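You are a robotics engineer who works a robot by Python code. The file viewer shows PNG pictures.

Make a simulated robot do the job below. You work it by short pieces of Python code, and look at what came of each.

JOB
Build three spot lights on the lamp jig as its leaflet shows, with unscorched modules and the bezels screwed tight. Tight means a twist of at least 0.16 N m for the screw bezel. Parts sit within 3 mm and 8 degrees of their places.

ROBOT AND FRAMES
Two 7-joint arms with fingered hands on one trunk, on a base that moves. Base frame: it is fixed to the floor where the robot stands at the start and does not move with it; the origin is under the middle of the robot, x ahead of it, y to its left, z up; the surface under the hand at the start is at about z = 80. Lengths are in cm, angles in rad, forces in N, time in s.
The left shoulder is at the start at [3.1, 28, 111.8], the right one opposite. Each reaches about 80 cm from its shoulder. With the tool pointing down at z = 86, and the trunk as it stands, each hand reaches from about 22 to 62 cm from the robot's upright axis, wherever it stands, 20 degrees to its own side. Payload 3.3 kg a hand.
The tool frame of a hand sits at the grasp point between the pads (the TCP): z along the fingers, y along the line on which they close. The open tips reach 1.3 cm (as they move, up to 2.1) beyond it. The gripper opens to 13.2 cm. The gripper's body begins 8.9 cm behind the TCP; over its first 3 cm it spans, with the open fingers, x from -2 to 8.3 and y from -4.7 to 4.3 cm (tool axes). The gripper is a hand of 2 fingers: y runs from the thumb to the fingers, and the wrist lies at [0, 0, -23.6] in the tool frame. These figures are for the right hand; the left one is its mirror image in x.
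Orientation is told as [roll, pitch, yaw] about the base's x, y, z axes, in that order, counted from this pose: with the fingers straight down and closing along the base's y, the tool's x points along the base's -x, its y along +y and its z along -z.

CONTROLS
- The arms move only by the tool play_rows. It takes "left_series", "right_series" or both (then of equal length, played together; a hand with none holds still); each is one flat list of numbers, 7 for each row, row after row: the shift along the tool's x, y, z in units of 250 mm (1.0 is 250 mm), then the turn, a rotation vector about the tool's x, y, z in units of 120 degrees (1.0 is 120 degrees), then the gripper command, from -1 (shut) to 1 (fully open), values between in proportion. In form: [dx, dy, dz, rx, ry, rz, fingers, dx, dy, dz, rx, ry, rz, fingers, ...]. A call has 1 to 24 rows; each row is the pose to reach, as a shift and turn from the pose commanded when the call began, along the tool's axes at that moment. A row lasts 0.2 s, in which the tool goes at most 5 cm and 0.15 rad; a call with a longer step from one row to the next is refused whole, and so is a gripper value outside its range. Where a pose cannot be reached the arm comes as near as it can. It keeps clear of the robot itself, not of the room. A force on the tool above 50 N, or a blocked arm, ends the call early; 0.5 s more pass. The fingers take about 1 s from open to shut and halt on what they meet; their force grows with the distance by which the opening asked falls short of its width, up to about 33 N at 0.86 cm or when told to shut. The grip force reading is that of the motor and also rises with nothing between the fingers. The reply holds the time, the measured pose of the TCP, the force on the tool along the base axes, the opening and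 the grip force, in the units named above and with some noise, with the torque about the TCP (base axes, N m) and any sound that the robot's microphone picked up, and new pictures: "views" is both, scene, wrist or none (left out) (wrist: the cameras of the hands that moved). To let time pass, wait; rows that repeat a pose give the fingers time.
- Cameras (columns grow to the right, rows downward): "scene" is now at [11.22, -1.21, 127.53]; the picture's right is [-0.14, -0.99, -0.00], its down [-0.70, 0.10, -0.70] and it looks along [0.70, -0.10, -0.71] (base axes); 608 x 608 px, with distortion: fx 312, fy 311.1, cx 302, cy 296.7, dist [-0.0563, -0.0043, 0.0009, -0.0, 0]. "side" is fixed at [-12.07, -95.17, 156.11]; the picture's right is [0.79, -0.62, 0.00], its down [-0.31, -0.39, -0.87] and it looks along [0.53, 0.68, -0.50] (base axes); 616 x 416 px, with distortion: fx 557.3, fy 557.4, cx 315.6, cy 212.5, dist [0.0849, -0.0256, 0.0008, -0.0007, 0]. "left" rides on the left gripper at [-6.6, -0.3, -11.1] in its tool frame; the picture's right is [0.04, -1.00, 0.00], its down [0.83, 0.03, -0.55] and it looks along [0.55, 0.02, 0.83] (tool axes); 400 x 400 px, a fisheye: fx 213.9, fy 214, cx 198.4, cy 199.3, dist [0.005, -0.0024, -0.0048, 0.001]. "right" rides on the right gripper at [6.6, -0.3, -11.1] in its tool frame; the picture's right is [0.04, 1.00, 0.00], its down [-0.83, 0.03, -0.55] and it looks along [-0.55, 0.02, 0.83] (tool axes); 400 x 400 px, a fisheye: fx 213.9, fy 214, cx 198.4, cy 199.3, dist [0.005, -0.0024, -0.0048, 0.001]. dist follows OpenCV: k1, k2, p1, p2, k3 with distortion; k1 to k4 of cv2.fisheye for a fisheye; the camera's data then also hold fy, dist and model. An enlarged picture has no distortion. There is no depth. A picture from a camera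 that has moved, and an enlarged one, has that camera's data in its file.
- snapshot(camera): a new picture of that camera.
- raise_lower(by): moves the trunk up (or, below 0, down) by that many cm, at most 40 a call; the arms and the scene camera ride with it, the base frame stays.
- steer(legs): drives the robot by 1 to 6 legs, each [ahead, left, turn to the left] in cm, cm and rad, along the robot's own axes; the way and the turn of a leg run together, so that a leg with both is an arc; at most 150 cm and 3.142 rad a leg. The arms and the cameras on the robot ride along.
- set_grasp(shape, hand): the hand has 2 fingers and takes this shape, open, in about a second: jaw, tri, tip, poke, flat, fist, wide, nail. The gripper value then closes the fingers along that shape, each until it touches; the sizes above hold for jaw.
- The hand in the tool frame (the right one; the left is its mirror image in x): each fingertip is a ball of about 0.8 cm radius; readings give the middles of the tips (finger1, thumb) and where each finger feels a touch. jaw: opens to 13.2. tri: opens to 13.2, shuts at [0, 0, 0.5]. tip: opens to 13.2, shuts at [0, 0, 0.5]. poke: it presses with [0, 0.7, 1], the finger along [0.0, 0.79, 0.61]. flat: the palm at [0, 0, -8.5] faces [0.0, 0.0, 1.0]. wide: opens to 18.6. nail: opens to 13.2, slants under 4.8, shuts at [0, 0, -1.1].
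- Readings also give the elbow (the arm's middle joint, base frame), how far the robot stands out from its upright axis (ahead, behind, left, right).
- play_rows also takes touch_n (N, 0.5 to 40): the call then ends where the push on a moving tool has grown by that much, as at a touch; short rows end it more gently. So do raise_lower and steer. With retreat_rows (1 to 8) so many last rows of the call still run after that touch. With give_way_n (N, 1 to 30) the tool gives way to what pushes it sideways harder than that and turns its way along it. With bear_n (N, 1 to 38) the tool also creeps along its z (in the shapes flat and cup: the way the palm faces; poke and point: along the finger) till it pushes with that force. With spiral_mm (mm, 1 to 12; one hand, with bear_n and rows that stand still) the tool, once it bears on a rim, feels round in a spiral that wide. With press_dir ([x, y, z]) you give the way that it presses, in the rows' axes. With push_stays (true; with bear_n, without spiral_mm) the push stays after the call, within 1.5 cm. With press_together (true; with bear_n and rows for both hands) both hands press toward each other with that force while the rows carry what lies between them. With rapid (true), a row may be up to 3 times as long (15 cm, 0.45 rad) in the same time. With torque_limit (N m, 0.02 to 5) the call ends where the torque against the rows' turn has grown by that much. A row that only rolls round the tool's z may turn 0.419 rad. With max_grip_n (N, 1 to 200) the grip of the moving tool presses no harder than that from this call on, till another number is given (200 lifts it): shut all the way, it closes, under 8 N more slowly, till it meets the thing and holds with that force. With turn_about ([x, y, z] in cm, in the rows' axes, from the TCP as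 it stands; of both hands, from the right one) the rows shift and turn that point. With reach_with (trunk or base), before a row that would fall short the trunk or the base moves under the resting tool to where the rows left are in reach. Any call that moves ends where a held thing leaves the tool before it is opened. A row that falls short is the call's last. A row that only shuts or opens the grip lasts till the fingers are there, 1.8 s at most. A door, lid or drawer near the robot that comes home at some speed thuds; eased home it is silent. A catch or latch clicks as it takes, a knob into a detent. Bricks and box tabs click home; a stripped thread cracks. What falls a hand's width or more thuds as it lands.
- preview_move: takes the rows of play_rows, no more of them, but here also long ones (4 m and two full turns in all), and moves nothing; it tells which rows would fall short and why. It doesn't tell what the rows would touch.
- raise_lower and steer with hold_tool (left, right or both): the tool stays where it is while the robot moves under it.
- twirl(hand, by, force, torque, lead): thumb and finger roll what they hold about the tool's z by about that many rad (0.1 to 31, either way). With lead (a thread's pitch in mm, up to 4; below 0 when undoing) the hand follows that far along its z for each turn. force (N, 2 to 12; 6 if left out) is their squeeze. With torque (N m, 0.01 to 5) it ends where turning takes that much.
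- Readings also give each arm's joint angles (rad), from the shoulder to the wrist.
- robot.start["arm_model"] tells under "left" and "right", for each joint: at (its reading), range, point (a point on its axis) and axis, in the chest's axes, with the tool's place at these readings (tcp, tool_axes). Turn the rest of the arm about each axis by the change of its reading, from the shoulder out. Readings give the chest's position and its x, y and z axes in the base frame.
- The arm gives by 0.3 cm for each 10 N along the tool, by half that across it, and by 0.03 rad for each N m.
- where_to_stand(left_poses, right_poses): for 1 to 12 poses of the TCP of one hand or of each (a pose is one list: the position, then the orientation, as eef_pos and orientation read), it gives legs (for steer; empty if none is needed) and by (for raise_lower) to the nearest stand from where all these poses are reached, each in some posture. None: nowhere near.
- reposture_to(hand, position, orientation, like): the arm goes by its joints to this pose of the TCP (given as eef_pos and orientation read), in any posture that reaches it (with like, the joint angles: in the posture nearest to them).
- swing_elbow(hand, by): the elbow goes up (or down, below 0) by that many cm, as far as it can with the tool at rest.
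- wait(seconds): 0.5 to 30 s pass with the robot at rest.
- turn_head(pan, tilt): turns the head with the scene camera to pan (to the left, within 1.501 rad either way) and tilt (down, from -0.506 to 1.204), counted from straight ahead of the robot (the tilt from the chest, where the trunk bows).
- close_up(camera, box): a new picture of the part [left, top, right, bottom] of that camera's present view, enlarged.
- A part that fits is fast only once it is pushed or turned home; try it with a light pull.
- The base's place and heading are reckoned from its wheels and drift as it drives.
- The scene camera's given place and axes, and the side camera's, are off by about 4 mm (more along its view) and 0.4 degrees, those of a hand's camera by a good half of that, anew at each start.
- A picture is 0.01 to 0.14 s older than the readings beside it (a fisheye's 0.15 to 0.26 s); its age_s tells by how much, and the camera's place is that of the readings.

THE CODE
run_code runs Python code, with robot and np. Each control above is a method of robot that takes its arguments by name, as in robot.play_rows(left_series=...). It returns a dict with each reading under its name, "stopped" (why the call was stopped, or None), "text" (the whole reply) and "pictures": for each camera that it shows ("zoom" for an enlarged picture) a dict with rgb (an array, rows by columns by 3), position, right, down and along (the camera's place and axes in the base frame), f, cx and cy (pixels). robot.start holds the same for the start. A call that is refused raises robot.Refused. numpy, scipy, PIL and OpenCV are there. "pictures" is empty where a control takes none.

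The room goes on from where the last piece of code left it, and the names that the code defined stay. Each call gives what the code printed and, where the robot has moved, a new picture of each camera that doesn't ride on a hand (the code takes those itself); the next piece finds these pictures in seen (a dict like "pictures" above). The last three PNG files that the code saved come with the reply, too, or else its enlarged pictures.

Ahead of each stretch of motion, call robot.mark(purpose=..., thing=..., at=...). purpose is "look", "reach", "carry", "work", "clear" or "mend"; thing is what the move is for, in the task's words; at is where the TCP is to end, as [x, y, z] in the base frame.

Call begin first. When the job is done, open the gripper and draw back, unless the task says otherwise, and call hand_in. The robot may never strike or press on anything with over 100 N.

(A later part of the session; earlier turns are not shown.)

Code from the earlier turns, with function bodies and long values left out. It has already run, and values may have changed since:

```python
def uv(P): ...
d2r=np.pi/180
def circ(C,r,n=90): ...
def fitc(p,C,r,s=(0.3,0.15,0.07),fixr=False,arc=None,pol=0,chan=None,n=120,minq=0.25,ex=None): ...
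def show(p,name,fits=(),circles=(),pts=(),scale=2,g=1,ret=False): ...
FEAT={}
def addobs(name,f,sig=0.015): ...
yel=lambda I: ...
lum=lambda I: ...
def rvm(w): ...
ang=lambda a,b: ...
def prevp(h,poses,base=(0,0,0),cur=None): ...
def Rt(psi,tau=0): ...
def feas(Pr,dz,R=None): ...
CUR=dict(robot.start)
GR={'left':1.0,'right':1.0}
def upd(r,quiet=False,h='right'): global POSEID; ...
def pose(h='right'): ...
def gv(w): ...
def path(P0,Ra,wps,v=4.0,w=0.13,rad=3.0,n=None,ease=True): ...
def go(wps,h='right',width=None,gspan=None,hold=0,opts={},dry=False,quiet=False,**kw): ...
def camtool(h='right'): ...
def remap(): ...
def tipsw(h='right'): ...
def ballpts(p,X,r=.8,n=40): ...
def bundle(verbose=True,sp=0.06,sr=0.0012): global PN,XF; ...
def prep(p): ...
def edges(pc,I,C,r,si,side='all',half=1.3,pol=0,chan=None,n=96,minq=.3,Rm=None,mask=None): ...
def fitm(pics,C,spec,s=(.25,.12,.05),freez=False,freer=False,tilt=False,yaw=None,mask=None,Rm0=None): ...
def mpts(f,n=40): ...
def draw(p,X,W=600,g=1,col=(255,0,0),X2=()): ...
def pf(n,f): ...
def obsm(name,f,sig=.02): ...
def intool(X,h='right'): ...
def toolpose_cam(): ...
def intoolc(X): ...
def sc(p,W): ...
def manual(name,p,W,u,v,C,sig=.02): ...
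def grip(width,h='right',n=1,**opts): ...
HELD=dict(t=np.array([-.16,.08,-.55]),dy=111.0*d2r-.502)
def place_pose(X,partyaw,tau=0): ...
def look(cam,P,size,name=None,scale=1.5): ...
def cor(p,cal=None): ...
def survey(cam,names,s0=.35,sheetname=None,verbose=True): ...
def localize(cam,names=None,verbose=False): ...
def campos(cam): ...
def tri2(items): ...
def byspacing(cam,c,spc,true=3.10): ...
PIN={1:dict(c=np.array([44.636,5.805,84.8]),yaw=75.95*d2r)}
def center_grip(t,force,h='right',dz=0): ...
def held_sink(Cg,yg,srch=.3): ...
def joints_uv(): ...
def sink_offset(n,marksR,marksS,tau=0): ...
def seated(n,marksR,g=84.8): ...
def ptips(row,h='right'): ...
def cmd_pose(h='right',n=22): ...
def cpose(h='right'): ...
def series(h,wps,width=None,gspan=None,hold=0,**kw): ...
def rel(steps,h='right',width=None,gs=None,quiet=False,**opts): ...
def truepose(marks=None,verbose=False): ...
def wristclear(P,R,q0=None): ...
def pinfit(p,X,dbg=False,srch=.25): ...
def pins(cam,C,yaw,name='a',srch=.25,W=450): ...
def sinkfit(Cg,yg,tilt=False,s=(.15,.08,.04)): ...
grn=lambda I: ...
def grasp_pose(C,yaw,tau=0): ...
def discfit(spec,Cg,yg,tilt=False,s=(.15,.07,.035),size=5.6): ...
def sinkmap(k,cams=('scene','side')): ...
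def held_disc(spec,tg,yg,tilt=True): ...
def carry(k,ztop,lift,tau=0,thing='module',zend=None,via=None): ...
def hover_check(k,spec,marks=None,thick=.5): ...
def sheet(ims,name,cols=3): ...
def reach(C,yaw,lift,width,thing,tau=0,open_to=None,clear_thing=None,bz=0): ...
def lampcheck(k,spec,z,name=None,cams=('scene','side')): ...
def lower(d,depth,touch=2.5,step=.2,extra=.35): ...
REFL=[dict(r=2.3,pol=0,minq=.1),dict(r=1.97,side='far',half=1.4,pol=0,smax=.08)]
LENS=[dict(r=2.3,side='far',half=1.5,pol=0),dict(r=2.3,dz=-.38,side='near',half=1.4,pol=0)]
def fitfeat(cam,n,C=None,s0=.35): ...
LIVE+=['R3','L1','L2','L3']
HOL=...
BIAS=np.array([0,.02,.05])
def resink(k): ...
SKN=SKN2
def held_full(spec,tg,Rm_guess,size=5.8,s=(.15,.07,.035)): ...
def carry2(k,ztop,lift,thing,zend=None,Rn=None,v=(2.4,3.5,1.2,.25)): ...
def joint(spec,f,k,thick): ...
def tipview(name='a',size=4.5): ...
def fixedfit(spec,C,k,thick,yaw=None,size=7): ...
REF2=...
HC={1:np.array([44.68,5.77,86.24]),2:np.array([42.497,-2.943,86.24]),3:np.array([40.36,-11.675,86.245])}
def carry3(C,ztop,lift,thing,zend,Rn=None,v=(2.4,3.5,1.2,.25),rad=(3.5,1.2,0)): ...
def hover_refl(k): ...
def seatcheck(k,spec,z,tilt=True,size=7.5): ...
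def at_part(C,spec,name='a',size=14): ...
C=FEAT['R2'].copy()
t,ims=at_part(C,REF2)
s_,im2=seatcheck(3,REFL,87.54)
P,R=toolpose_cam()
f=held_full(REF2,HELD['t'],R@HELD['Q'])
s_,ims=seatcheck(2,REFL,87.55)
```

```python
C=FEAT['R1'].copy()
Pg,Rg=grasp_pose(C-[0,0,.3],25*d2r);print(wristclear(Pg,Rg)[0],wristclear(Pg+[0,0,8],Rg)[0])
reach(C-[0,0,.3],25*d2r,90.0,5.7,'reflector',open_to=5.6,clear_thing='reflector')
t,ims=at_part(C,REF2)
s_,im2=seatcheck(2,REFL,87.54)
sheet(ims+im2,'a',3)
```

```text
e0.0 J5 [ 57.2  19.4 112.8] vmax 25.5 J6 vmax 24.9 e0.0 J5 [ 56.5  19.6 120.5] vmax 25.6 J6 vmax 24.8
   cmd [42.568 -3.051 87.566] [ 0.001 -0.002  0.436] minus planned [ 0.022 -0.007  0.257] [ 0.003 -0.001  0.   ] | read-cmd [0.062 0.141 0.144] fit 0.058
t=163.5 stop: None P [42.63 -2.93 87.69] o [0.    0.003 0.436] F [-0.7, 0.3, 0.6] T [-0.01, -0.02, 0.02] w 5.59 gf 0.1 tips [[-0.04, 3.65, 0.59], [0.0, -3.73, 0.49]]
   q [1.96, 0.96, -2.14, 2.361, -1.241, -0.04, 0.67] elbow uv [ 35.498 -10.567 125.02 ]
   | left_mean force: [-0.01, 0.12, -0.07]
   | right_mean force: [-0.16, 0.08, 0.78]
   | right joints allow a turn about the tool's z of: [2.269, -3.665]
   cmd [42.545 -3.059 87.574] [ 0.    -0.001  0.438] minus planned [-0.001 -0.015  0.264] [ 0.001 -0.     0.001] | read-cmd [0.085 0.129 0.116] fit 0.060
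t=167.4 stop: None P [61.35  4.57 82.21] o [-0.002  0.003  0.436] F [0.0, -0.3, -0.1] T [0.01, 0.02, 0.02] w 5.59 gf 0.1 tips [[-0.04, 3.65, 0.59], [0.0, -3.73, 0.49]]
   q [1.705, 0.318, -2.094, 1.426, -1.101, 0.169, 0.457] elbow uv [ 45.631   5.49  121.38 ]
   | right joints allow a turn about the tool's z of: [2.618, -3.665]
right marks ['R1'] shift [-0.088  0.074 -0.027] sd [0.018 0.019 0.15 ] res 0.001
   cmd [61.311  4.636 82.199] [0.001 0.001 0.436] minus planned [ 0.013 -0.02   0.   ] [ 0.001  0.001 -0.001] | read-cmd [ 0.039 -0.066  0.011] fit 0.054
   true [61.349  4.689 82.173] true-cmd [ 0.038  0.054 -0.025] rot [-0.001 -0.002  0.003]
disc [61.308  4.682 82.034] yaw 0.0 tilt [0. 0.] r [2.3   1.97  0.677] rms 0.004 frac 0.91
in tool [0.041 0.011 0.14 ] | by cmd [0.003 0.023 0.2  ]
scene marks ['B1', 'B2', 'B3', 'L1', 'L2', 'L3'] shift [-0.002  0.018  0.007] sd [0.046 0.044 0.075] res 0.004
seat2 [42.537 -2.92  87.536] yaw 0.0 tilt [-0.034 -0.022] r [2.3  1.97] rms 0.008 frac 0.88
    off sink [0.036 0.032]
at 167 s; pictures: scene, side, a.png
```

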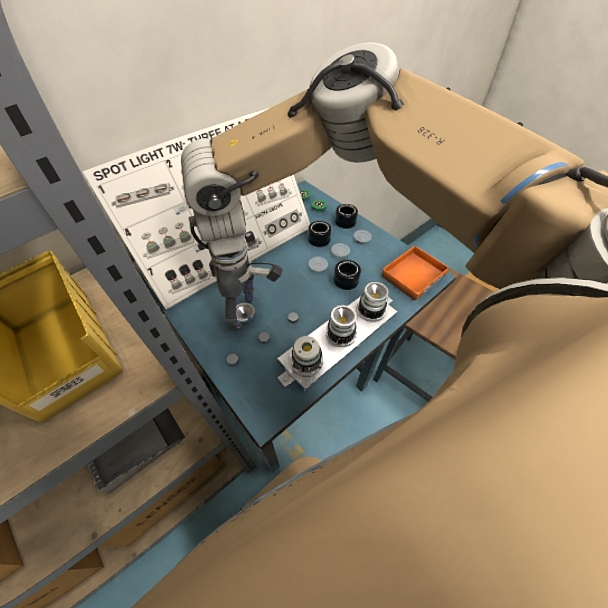

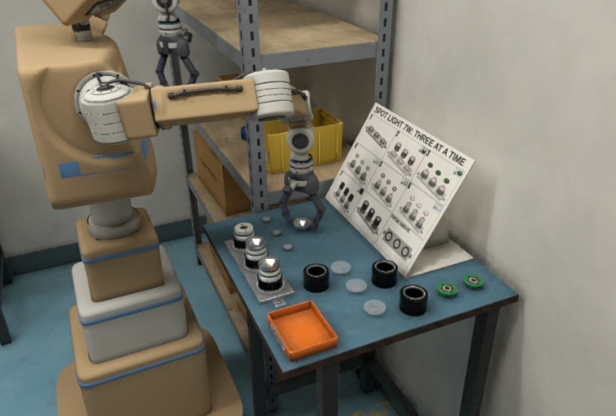

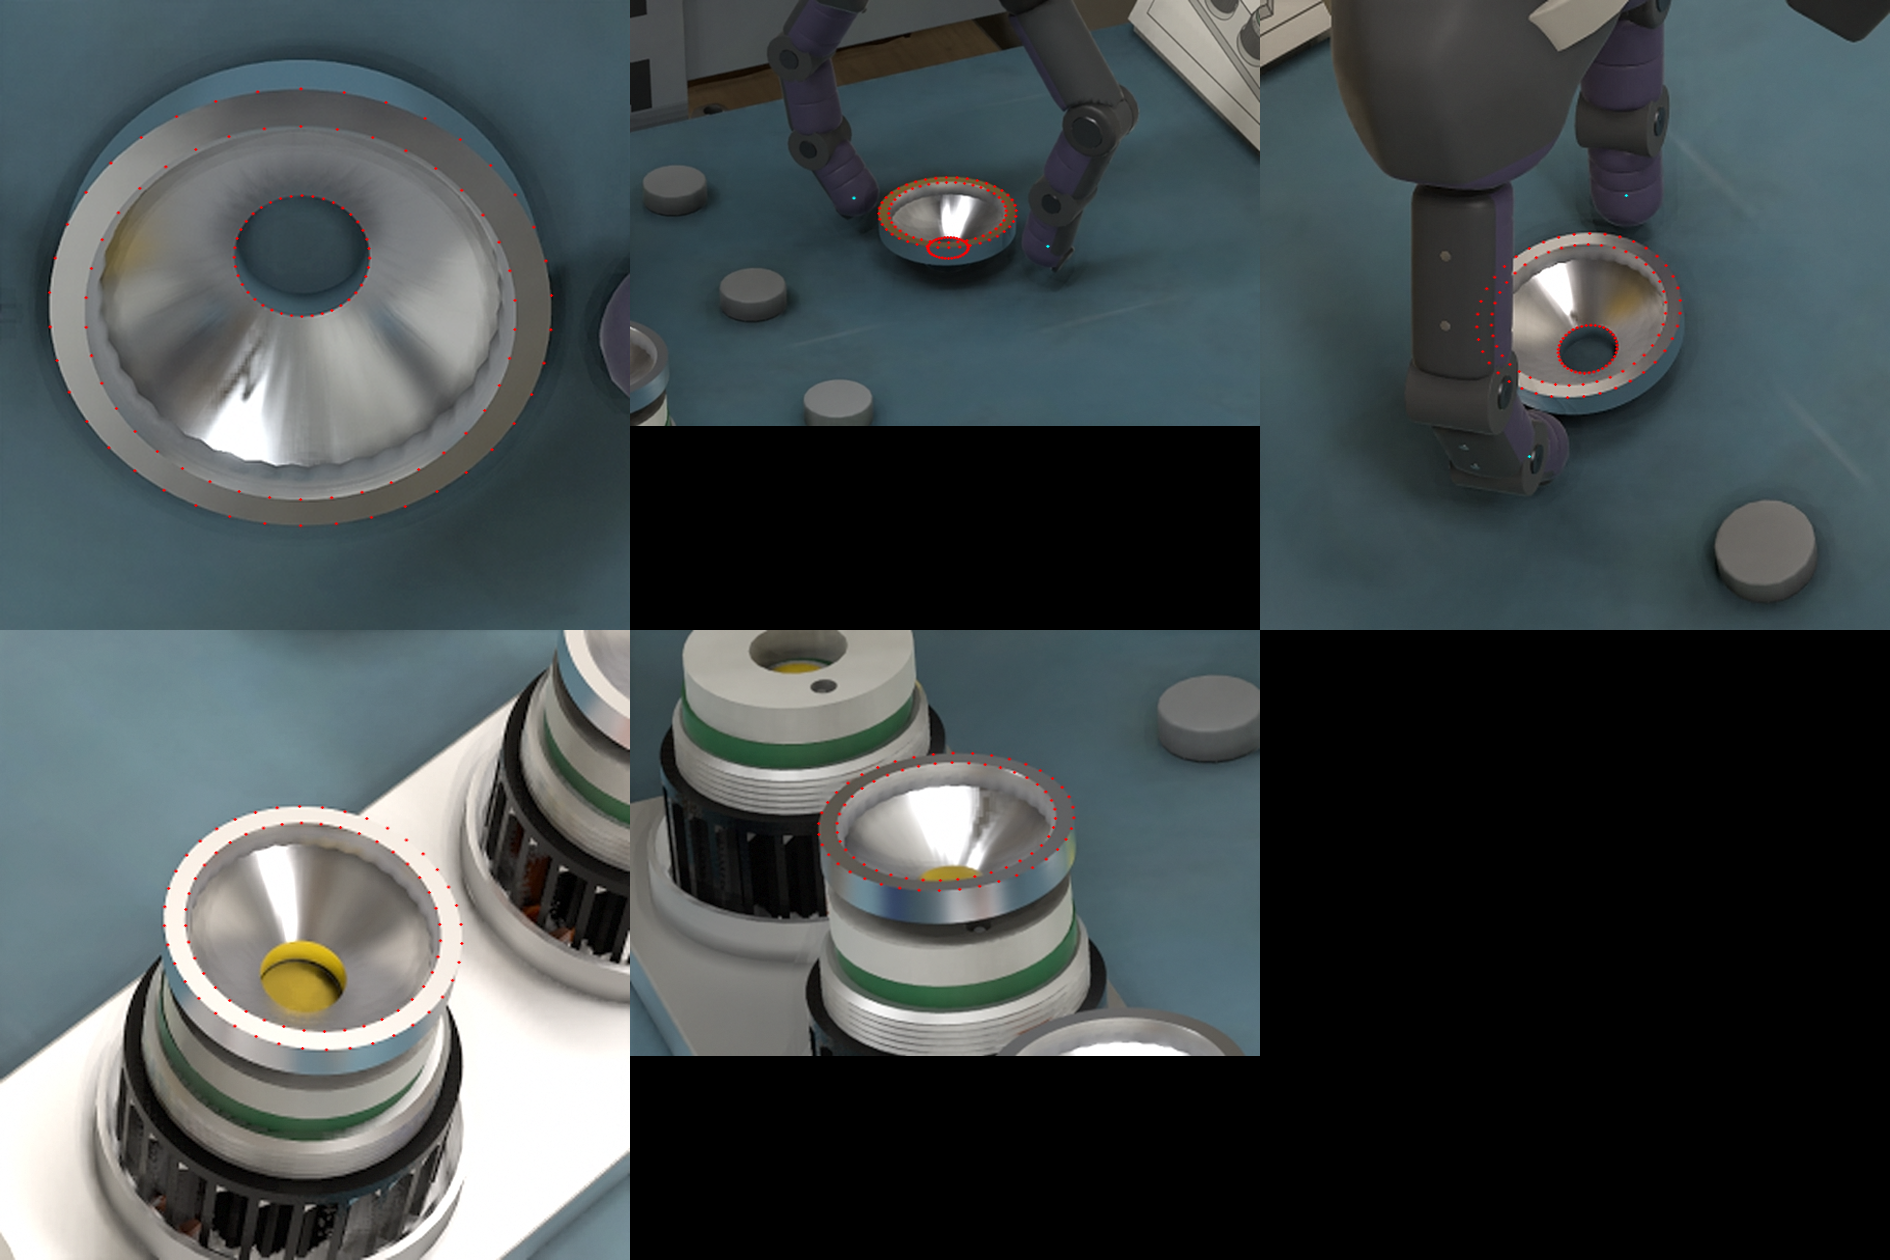

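```python
FEAT['Rc']=np.array([40.285,-11.708,87.541]);FEAT['Rb']=s_['C'].copy();LIVE+=['Rb','Rc']
ims=lampcheck(1,HOL,86.25)
grip(0,max_grip_n=7);LIVE.remove('R1')
f=held_full(REF2,t,np.eye(3))
assert CUR['right_grasp_force']>4 and np.degrees(np.linalg.norm(f['tilt']))<2
HC[1][:2]=[44.66,5.77]
r=carry3(HC[1],88.45,90.0,'reflector',87.65)
out=hover_refl(1)
```

```text
lamp1 [44.71   5.77  86.223] yaw 76.3 tilt [ 0.059 -0.055] r [2.199 2.199 0.249 0.249 0.934] rms 0.007 frac 0.99
    off [ 0.072 -0.013 -0.027]
t=168.7 stop: None P [61.36  4.57 82.22] o [-0.002  0.004  0.436] F [0.5, 0.5, 1.3] T [-0.02, 0.08, -0.02] w 4.15 gf 6.9 tips [[-0.06, 2.91, 0.45], [0.03, -2.8, 0.52]]
   q [1.707, 0.318, -2.094, 1.426, -1.101, 0.169, 0.457] elbow uv [ 45.631   5.49  121.38 ]
   | left_mean force: [0.03, -0.12, 0.05]
   | right_mean force: [0.12, 0.0, 0.22]
   | right_touch: [[-0.03, 2.33, 0.61], [0.09, -2.29, 0.63]]
   | right joints allow a turn about the tool's z of: [2.618, -3.665]
held [61.384  4.682 82.091] yaw 0.0 tilt [-0.265 -0.024] r [2.3   1.97  0.677] rms 0.005 frac 0.88
held t [0.027 0.088 0.118] normal [-0.002  0.004 -1.   ]
   cmd [61.302  4.639 82.184] [-0.     0.     0.435] minus planned [ 0.004 -0.016 -0.015] [-0.001 -0.    -0.002] | read-cmd [ 0.058 -0.069  0.036] fit 0.063
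t=171.2 stop: None P [44.63  5.64 88.55] o [-0.002  0.004  0.436] F [0.1, -0.1, 0.3] T [-0.01, 0.0, 0.0] w 4.15 gf 7.4 tips [[-0.06, 2.91, 0.45], [-0.02, -2.81, 0.45]]
   q [1.901, 0.618, -1.995, 2.381, -1.229, -0.002, 1.044] elbow uv [ 41.55   -2.751 126.1  ]
   | right_touch: [[-0.16, 2.35, 0.6], [0.09, -2.21, 0.58]]
   | right joints allow a turn about the tool's z of: [1.92, -4.014]
right no marks
disc [44.616  5.708 88.532] yaw 0.0 tilt [-0.527  0.128] r [2.3   1.97  0.677] rms 0.006 frac 0.73
holder [44.693  5.787 86.24 ] yaw 0.0 tilt [0. 0.] r [2.199 2.199] rms 0.003 frac 0.92
sink [44.631  5.789 84.937] yaw 0.0 tilt [0. 0.] r [2.42  2.735] rms 0.007 frac 0.99
in tool [0.018 0.117 0.146] | map-part [0.048 0.079] seen-part [0.081 0.096] gap 0.39
scene marks ['B1', 'L3'] shift [-0.007  0.005  0.007] sd [0.05  0.048 0.12 ] res 0.001
fixed [44.616  5.811 88.499] yaw 0.0 tilt [-0.527  0.128] r [2.3  1.97] rms 0.010 frac 0.40
fixed holder [44.694  5.742 86.24 ] yaw 0.0 tilt [0. 0.] r [2.199 2.199] rms 0.009 frac 0.73
fixed: map-part [ 0.048 -0.023] seen-part [ 0.083 -0.051] gap 0.36
at 171 s; pictures: scene, side, a.png
```

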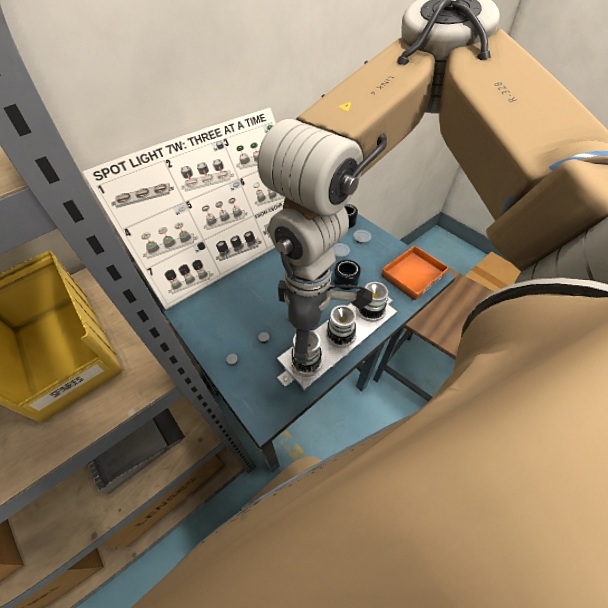

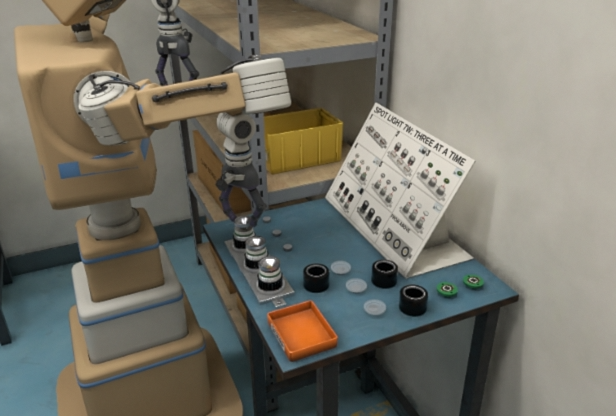

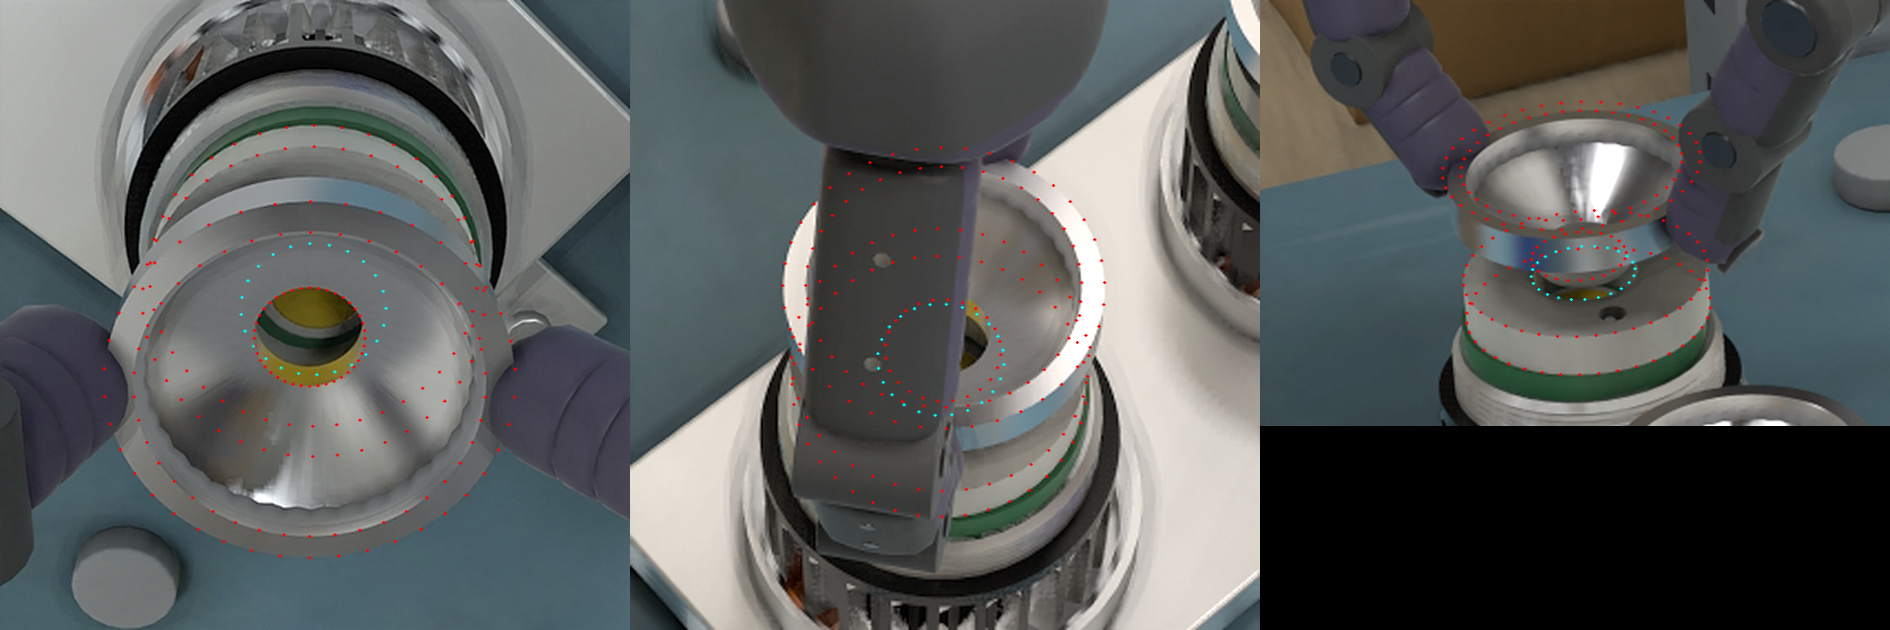

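```python
j=fitm([look('scene',[44.62,5.72,87.4],7.5),look('side',[44.62,5.72,87.4],7.5)],np.array([44.62,5.72,88.36]),REFL,s=(.07,.04),freez=True);pf('fixed',j)
d=np.r_[44.655,5.775]-(j['C'][:2]-[.004,.017]);d=.5*(d+np.array([.045,.09]))-[.03,.02];print(d)
r=lower(list(np.clip(d,-.1,.1)),.86,touch=2.2)
P,R=toolpose_cam();f=held_full(REF2,HELD['t'],R@HELD['Q'])
s_,ims=seatcheck(1,REFL,87.55)
sheet([draw(f['pics'][0],mpts(f),630,.8)]+ims,'a',3)
```

```text
fixed [44.664  5.728 88.336] yaw 0.0 tilt [0. 0.] r [2.3  1.97] rms 0.010 frac 0.50
[-0.01   0.057]
   cmd [44.747  5.654 88.546] [-0.001  0.002  0.435] minus planned [ 0.026 -0.028  0.028] [-0.001  0.001  0.001] | read-cmd [-0.117 -0.014  0.004] fit 0.073
t=173.2 stop: stopped in row 7 (right hand): the force on the tool changed by as much as was asked; the commanded pose now lies on the row's line, as far along as the tool got P [44.6   5.62 87.59] o [0.    0.004 0.436] F [-0.9, -0.4, 1.3] T [0.03, -0.01, 0.01] w 4.19 gf 6.9 tips [[-0.06, 2.91, 0.45], [-0.02, -2.81, 0.45]]
   q [1.873, 0.614, -2.004, 2.368, -1.223, -0.03, 1.035] elbow uv [ 41.968  -2.518 125.38 ]
   | right_touch: [[-0.01, 2.28, 0.67], [0.15, -2.21, 0.58]]
   | right joints allow a turn about the tool's z of: [1.92, -4.014]
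   | stopped in row 7 (right hand): the force on the tool changed by as much as was asked; the commanded pose now lies on the row's line, as far along as the tool got
held [44.749  5.778 87.587] yaw 0.0 tilt [-0.242  0.089] r [2.3   1.97  0.677] rms 0.006 frac 0.81
held t [0.011 0.107 0.13 ] normal [-0.003  0.002 -1.   ]
scene marks ['B1', 'L3', 'Rb', 'Rc'] shift [-0.008  0.017  0.022] sd [0.039 0.039 0.079] res 0.003
seat1 [44.659  5.775 87.538] yaw 0.0 tilt [-0.162  0.165] r [2.3  1.97] rms 0.009 frac 0.57
    off sink [ 0.022 -0.007]
at 173 s; pictures: scene, side, a.png
```

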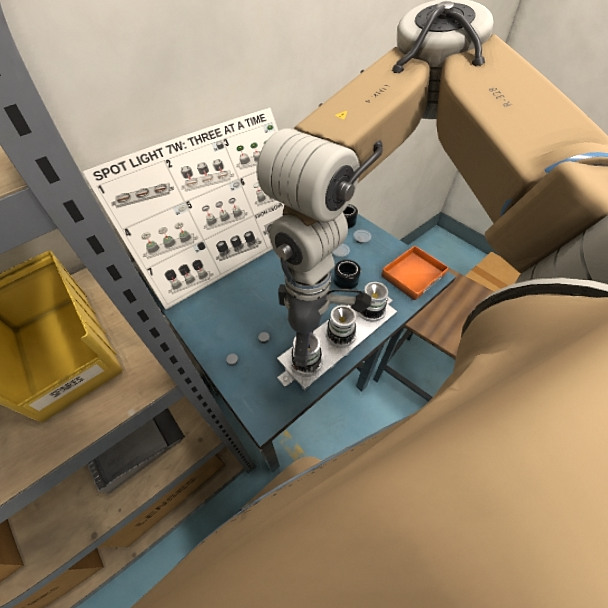

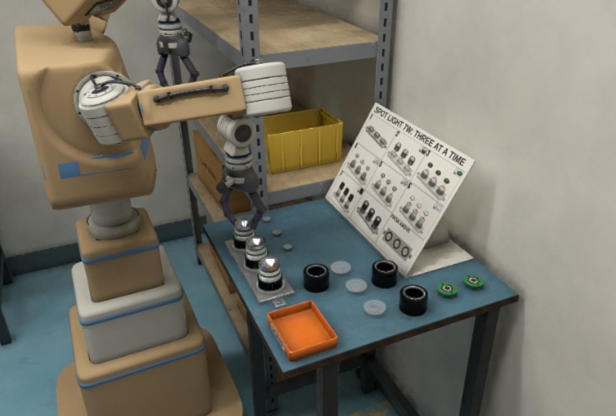

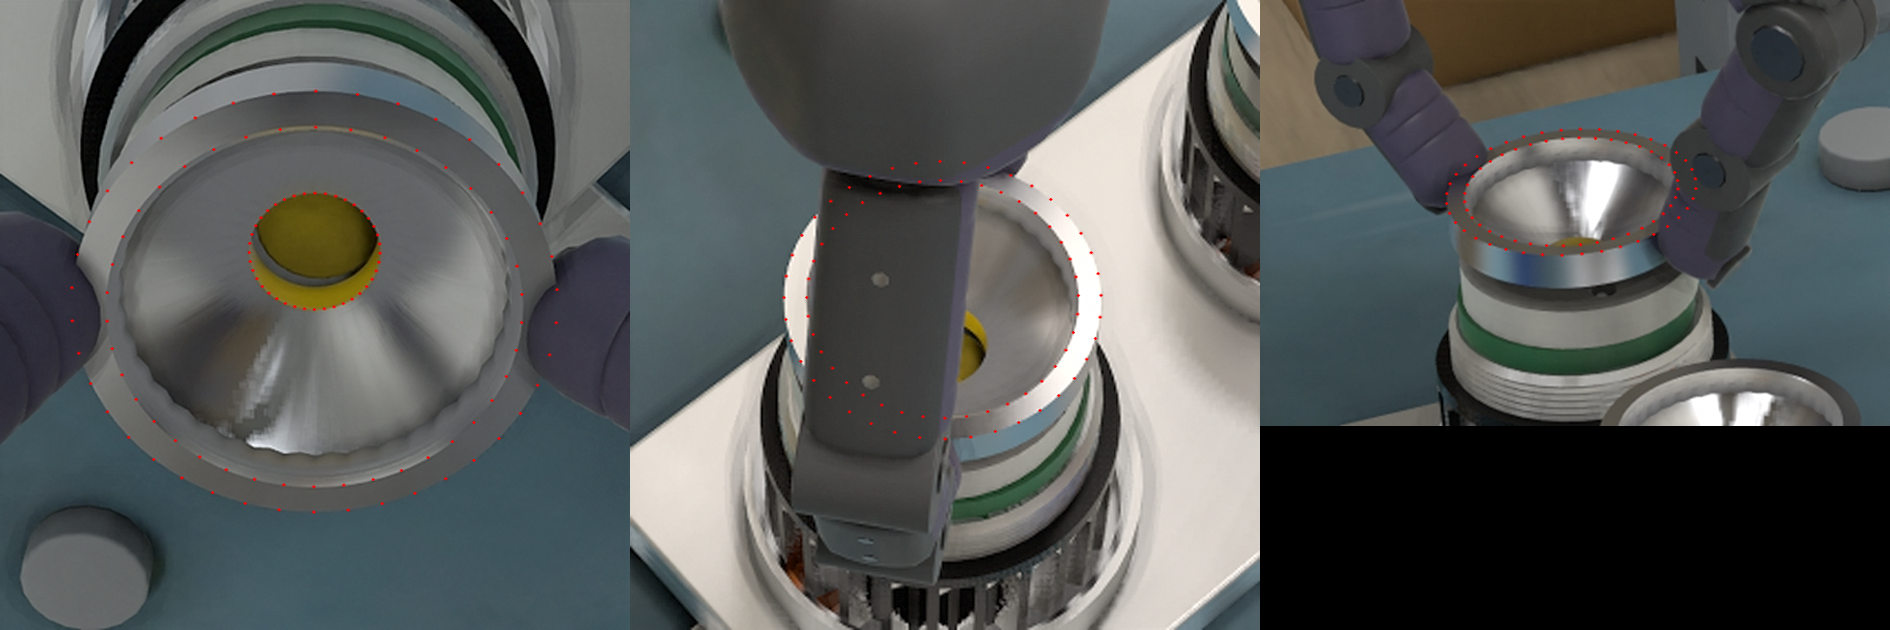

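```python
C=FEAT['L1'].copy()
reach(C-[0,0,.2],25*d2r,90.0,5.7,'lens',open_to=5.6,clear_thing='reflector')
t,ims=at_part(C,LENS)
s_,im2=seatcheck(1,REFL,87.54);FEAT['Ra']=s_['C'].copy();LIVE+=['Ra']
sheet(ims+im2,'a',3)
```

```text
cmd [44.733  5.739 87.653] [ 0.001 -0.     0.436] minus planned [-0.004  0.028  0.307] [ 0.003 -0.001  0.001] | read-cmd [-0.133 -0.119 -0.063] fit 0.064
t=174.1 stop: None P [44.62  5.62 87.55] o [0.    0.003 0.436] F [-0.2, -0.2, -0.4] T [-0.03, -0.01, 0.0] w 5.61 gf 0.0 tips [[0.02, 3.55, 0.55], [0.0, -3.57, 0.36]]
   q [1.873, 0.613, -2.005, 2.367, -1.223, -0.033, 1.035] elbow uv [ 41.968  -2.518 125.38 ]
   | left_mean force: [-0.26, -0.14, 0.09]
   | right_mean force: [-0.25, 0.14, 0.05]
   | right joints allow a turn about the tool's z of: [1.92, -4.014]
   cmd [44.723  5.736 87.66 ] [0.    0.    0.435] minus planned [-0.014  0.025  0.313] [ 0.002 -0.001 -0.   ] | read-cmd [-0.103 -0.116 -0.11 ] fit 0.066
t=178.2 stop: None P [ 56.63 -16.21  81.88] o [0.    0.003 0.436] F [0.0, -0.6, 0.0] T [0.02, 0.02, 0.01] w 5.65 gf 0.0 tips [[0.02, 3.55, 0.55], [0.0, -3.57, 0.36]]
   q [1.712, 0.752, -2.171, 1.267, -1.093, 0.227, -0.119] elbow uv [ 40.249  -5.96  120.96 ]
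   | right joints allow a turn about the tool's z of: [3.316, -2.967]
right marks ['B1'] shift [ 0.07  -0.028 -0.019] sd [0.05  0.082 0.12 ] res 0.001
   cmd [ 56.734 -16.273  81.935] [-0.    -0.001  0.437] minus planned [ 0.004 -0.003 -0.   ] [ 0.    -0.001  0.001] | read-cmd [-0.104  0.063 -0.055] fit 0.057
   true [ 56.722 -16.365  81.961] true-cmd [-0.012 -0.092  0.026] rot [-0.003 -0.001  0.   ]
disc [ 56.746 -16.264  81.791] yaw 0.0 tilt [0. 0.] r [2.3 2.3] rms 0.004 frac 1.00
in tool [-0.064  0.082  0.17 ] | by cmd [0.002 0.004 0.3  ]
scene marks ['B1', 'B3', 'L2', 'L3', 'Rb', 'Rc'] shift [-0.003  0.012  0.016] sd [0.038 0.038 0.068] res 0.004
seat1 [44.697  5.778 87.536] yaw 0.0 tilt [-0.167 -0.003] r [2.3  1.97] rms 0.008 frac 0.96
    off sink [ 0.059 -0.004]
at 178 s; pictures: scene, side, a.png
```

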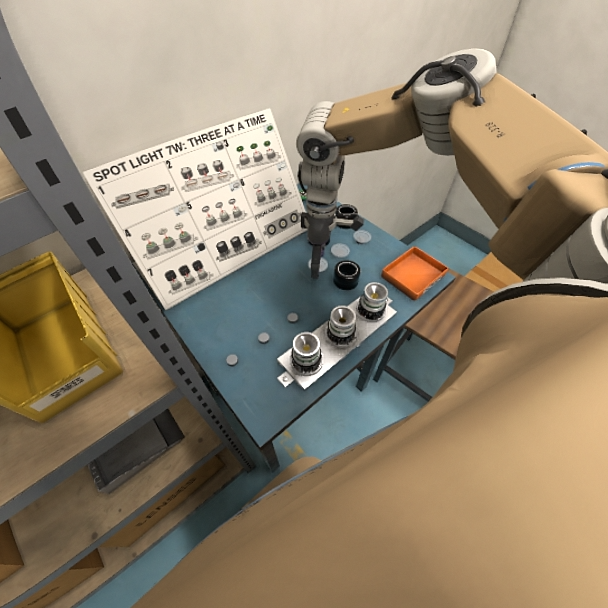

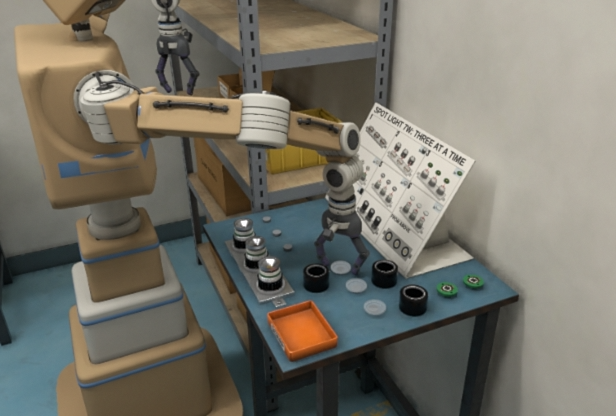

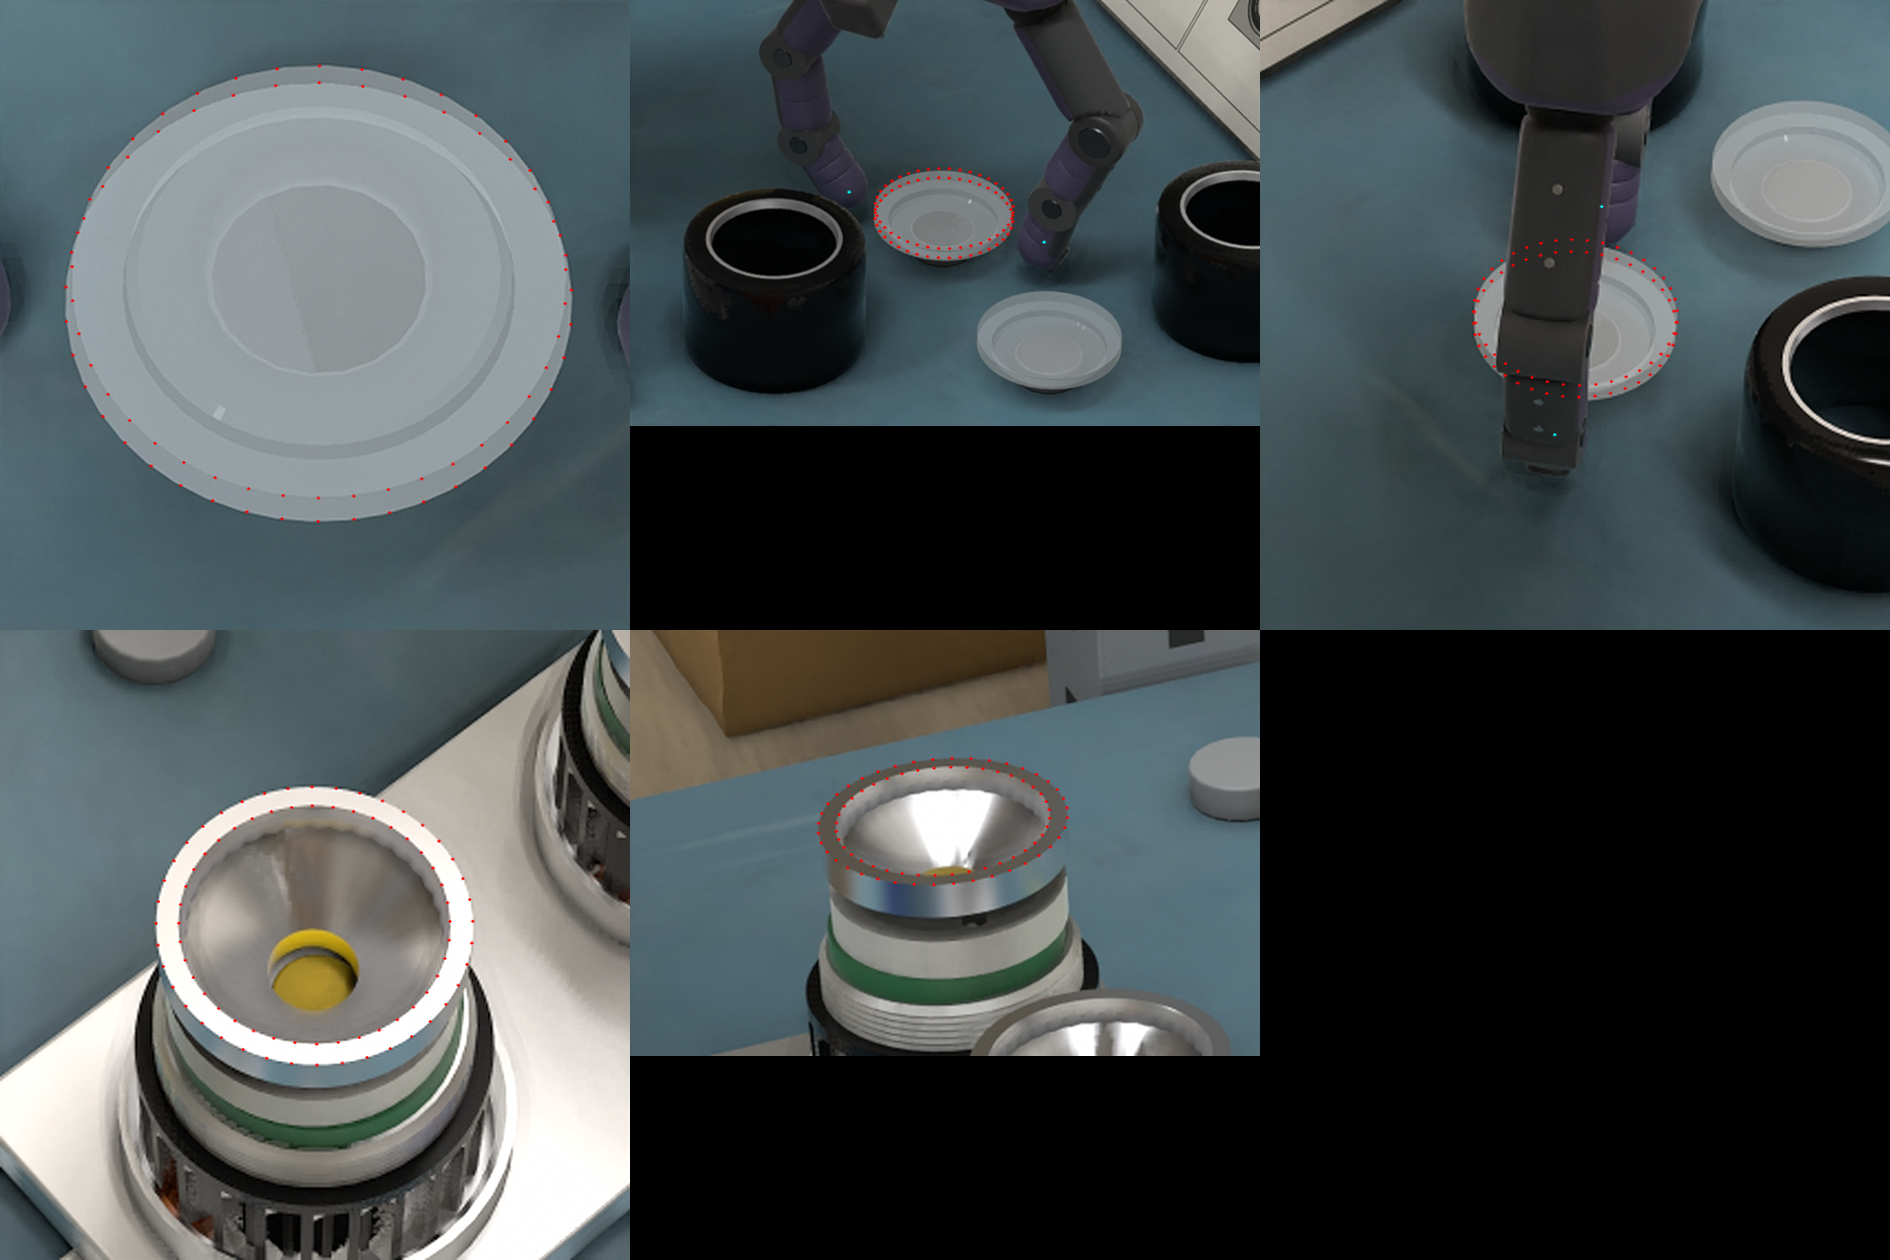

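```python
P,R=cpose();w=R@np.array([-.04,.04,0]);w[2]=.11
rel([w,w],gs=[GR['right'],-1.],max_grip_n=6);LIVE.remove('L1')
f=held_full(LENS,[0,0.08,.28],np.eye(3))
sheet([draw(f['pics'][0],mpts(f),630,.8),draw(look('scene',C,7),[],630),draw(look('side',C,7),[],900)],'a')
```

```text
t=179.6 stop: None P [ 56.79 -16.24  81.98] o [0.    0.003 0.436] F [0.1, -0.5, 0.8] T [-0.02, -0.02, -0.03] w 4.13 gf 6.3 tips [[-0.04, 2.92, 0.5], [0.06, -2.81, 0.45]]
   q [1.714, 0.75, -2.169, 1.267, -1.096, 0.23, -0.117] elbow uv [ 40.195  -6.25  121.23 ]
   | right_touch: [[0.12, 2.46, 0.5], [0.11, -2.23, 0.49]]
   | right joints allow a turn about the tool's z of: [3.316, -2.967]
held [ 56.673 -16.129  81.722] yaw 0.0 tilt [ 0.096 -0.154] r [2.3 2.3] rms 0.003 frac 0.92
held t [0.115 0.107 0.365] normal [ 0.004 -0.001 -1.   ]
at 180 s; pictures: scene, side, a.png
```

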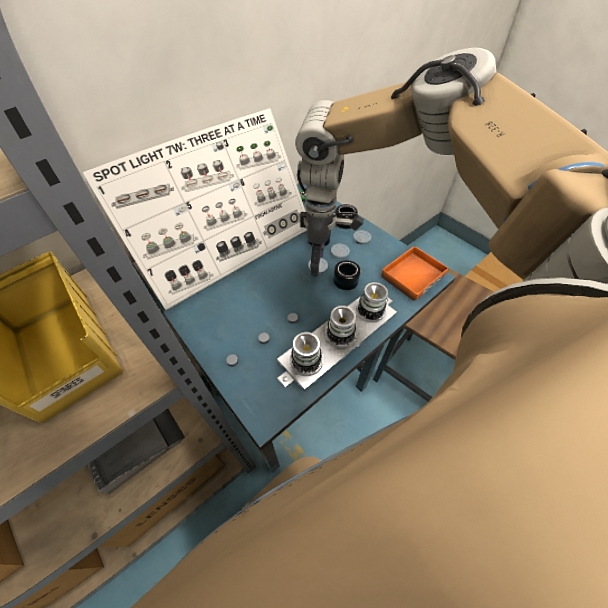

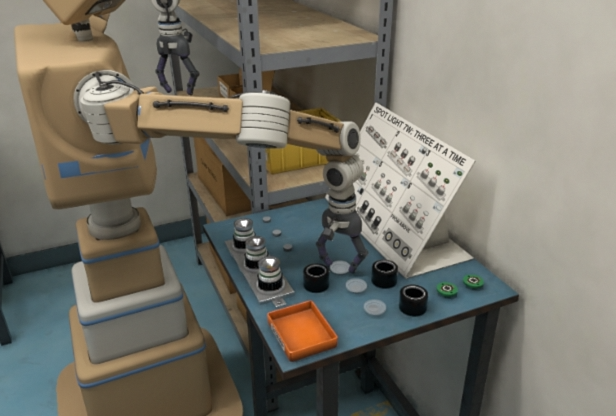

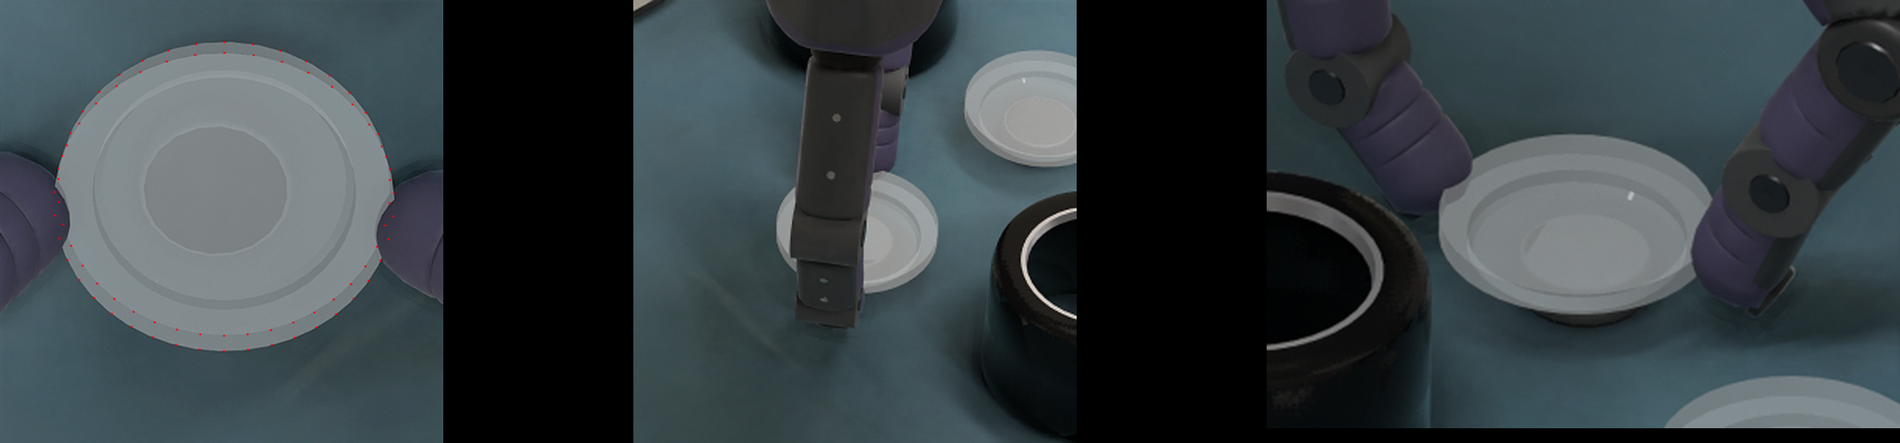

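```python
RN={1:'Ra',2:'Rb',3:'Rc'}
REFN=[{'r':2.3,'dz':-.7,'side':'near','half':1.1,'pol':0,'smax':.1},{'r':2.3,'side':'near','half':1.0,'pol':0,'smax':.1}]
def hover_lens(k):
    marks=[m for m in LIVE if m!=RN[k]]
    tp=truepose(marks);Ptr,Rtr=tp if tp is not None else toolpose_cam()
    f=discfit(LENS,Ptr+Rtr@HELD['t'],None,tilt=True,s=(.08,.04));Cb=f['C']-f['Rm'][:,2]*.74;Rk=FEAT[RN[k]]
    p=look('right',Rk,7.5);g=fitm([p],Rk,REFN,s=(.1,.05));pf('refl',g)
    g2=fitm([p],PIN[k]['c'],SKN,s=(.12,.05));pf('sink',g2)
    print('in tool',Rtr.T@(f['C']-Ptr),'| refl-part',g['C'][:2]-Cb[:2],'sink-part',g2['C'][:2]-Cb[:2],'gap %.2f'%(Cb[2]-Rk[2]))
    localize('scene',marks);ps=[look('scene',f['C']-[0,0,1],7.5),look('side',f['C']-[0,0,1],7.5)]
    j=fitm(ps,f['C']-[0,0,.07],LENS,s=(.12,.06,.04),freez=True,tilt=False,Rm0=f['tilt']);pf('fixed',j);Cj=j['C']-f['Rm'][:,2]*.74
    print('fixed: refl-part',Rk[:2]-Cj[:2],'sink-part',PIN[k]['c'][:2]-Cj[:2],'gap %.2f'%(Cj[2]-Rk[2]))
    sheet([draw(p,mpts(f),630,.8,X2=mpts(g))]+[draw(q,mpts(j),630,.8,X2=circ(Rk,2.3,40)) for q in ps],'a',3)
    return f,g,j
r=carry3([44.65,5.775],88.6,90.2,'lens',88.3)
out=hover_lens(1)
```

```text
cmd [ 56.772 -16.22   82.055] [ 0.001 -0.001  0.436] minus planned [ 0.018 -0.     0.01 ] [ 0.001  0.001 -0.001] | read-cmd [ 0.018 -0.02  -0.075] fit 0.063
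t=183.8 stop: None P [44.73  5.66 88.84] o [0.    0.003 0.436] F [1.0, -0.1, -0.7] T [0.0, 0.04, 0.01] w 4.11 gf 6.4 tips [[-0.04, 2.92, 0.5], [0.06, -2.81, 0.45]]
   q [1.937, 0.616, -2.014, 2.384, -1.21, 0.019, 1.045] elbow uv [ 41.584  -3.02  126.9  ]
   | right_touch: [[0.16, 2.44, 0.56], [0.18, -2.19, 0.49]]
   | right joints allow a turn about the tool's z of: [1.92, -4.014]
right no marks
disc [44.666  5.681 88.534] yaw 0.0 tilt [ 0.043 -0.367] r [2.3 2.3] rms 0.004 frac 0.82
refl [44.745  5.741 87.536] yaw 0.0 tilt [0. 0.] r [2.3 2.3] rms 0.005 frac 0.63
sink [44.698  5.754 84.937] yaw 0.0 tilt [0. 0.] r [2.42  2.735] rms 0.005 frac 1.00
in tool [0.145 0.123 0.381] | refl-part [0.074 0.059] sink-part [0.028 0.072] gap 0.26
scene marks ['B1', 'L3', 'Rb'] shift [-0.004  0.018  0.007] sd [0.039 0.041 0.087] res 0.001
fixed [44.616  5.634 88.517] yaw 0.0 tilt [ 0.043 -0.367] r [2.3 2.3] rms 0.010 frac 0.65
fixed: refl-part [0.076 0.144] sink-part [0.017 0.148] gap 0.24
at 184 s; pictures: scene, side, a.png
```

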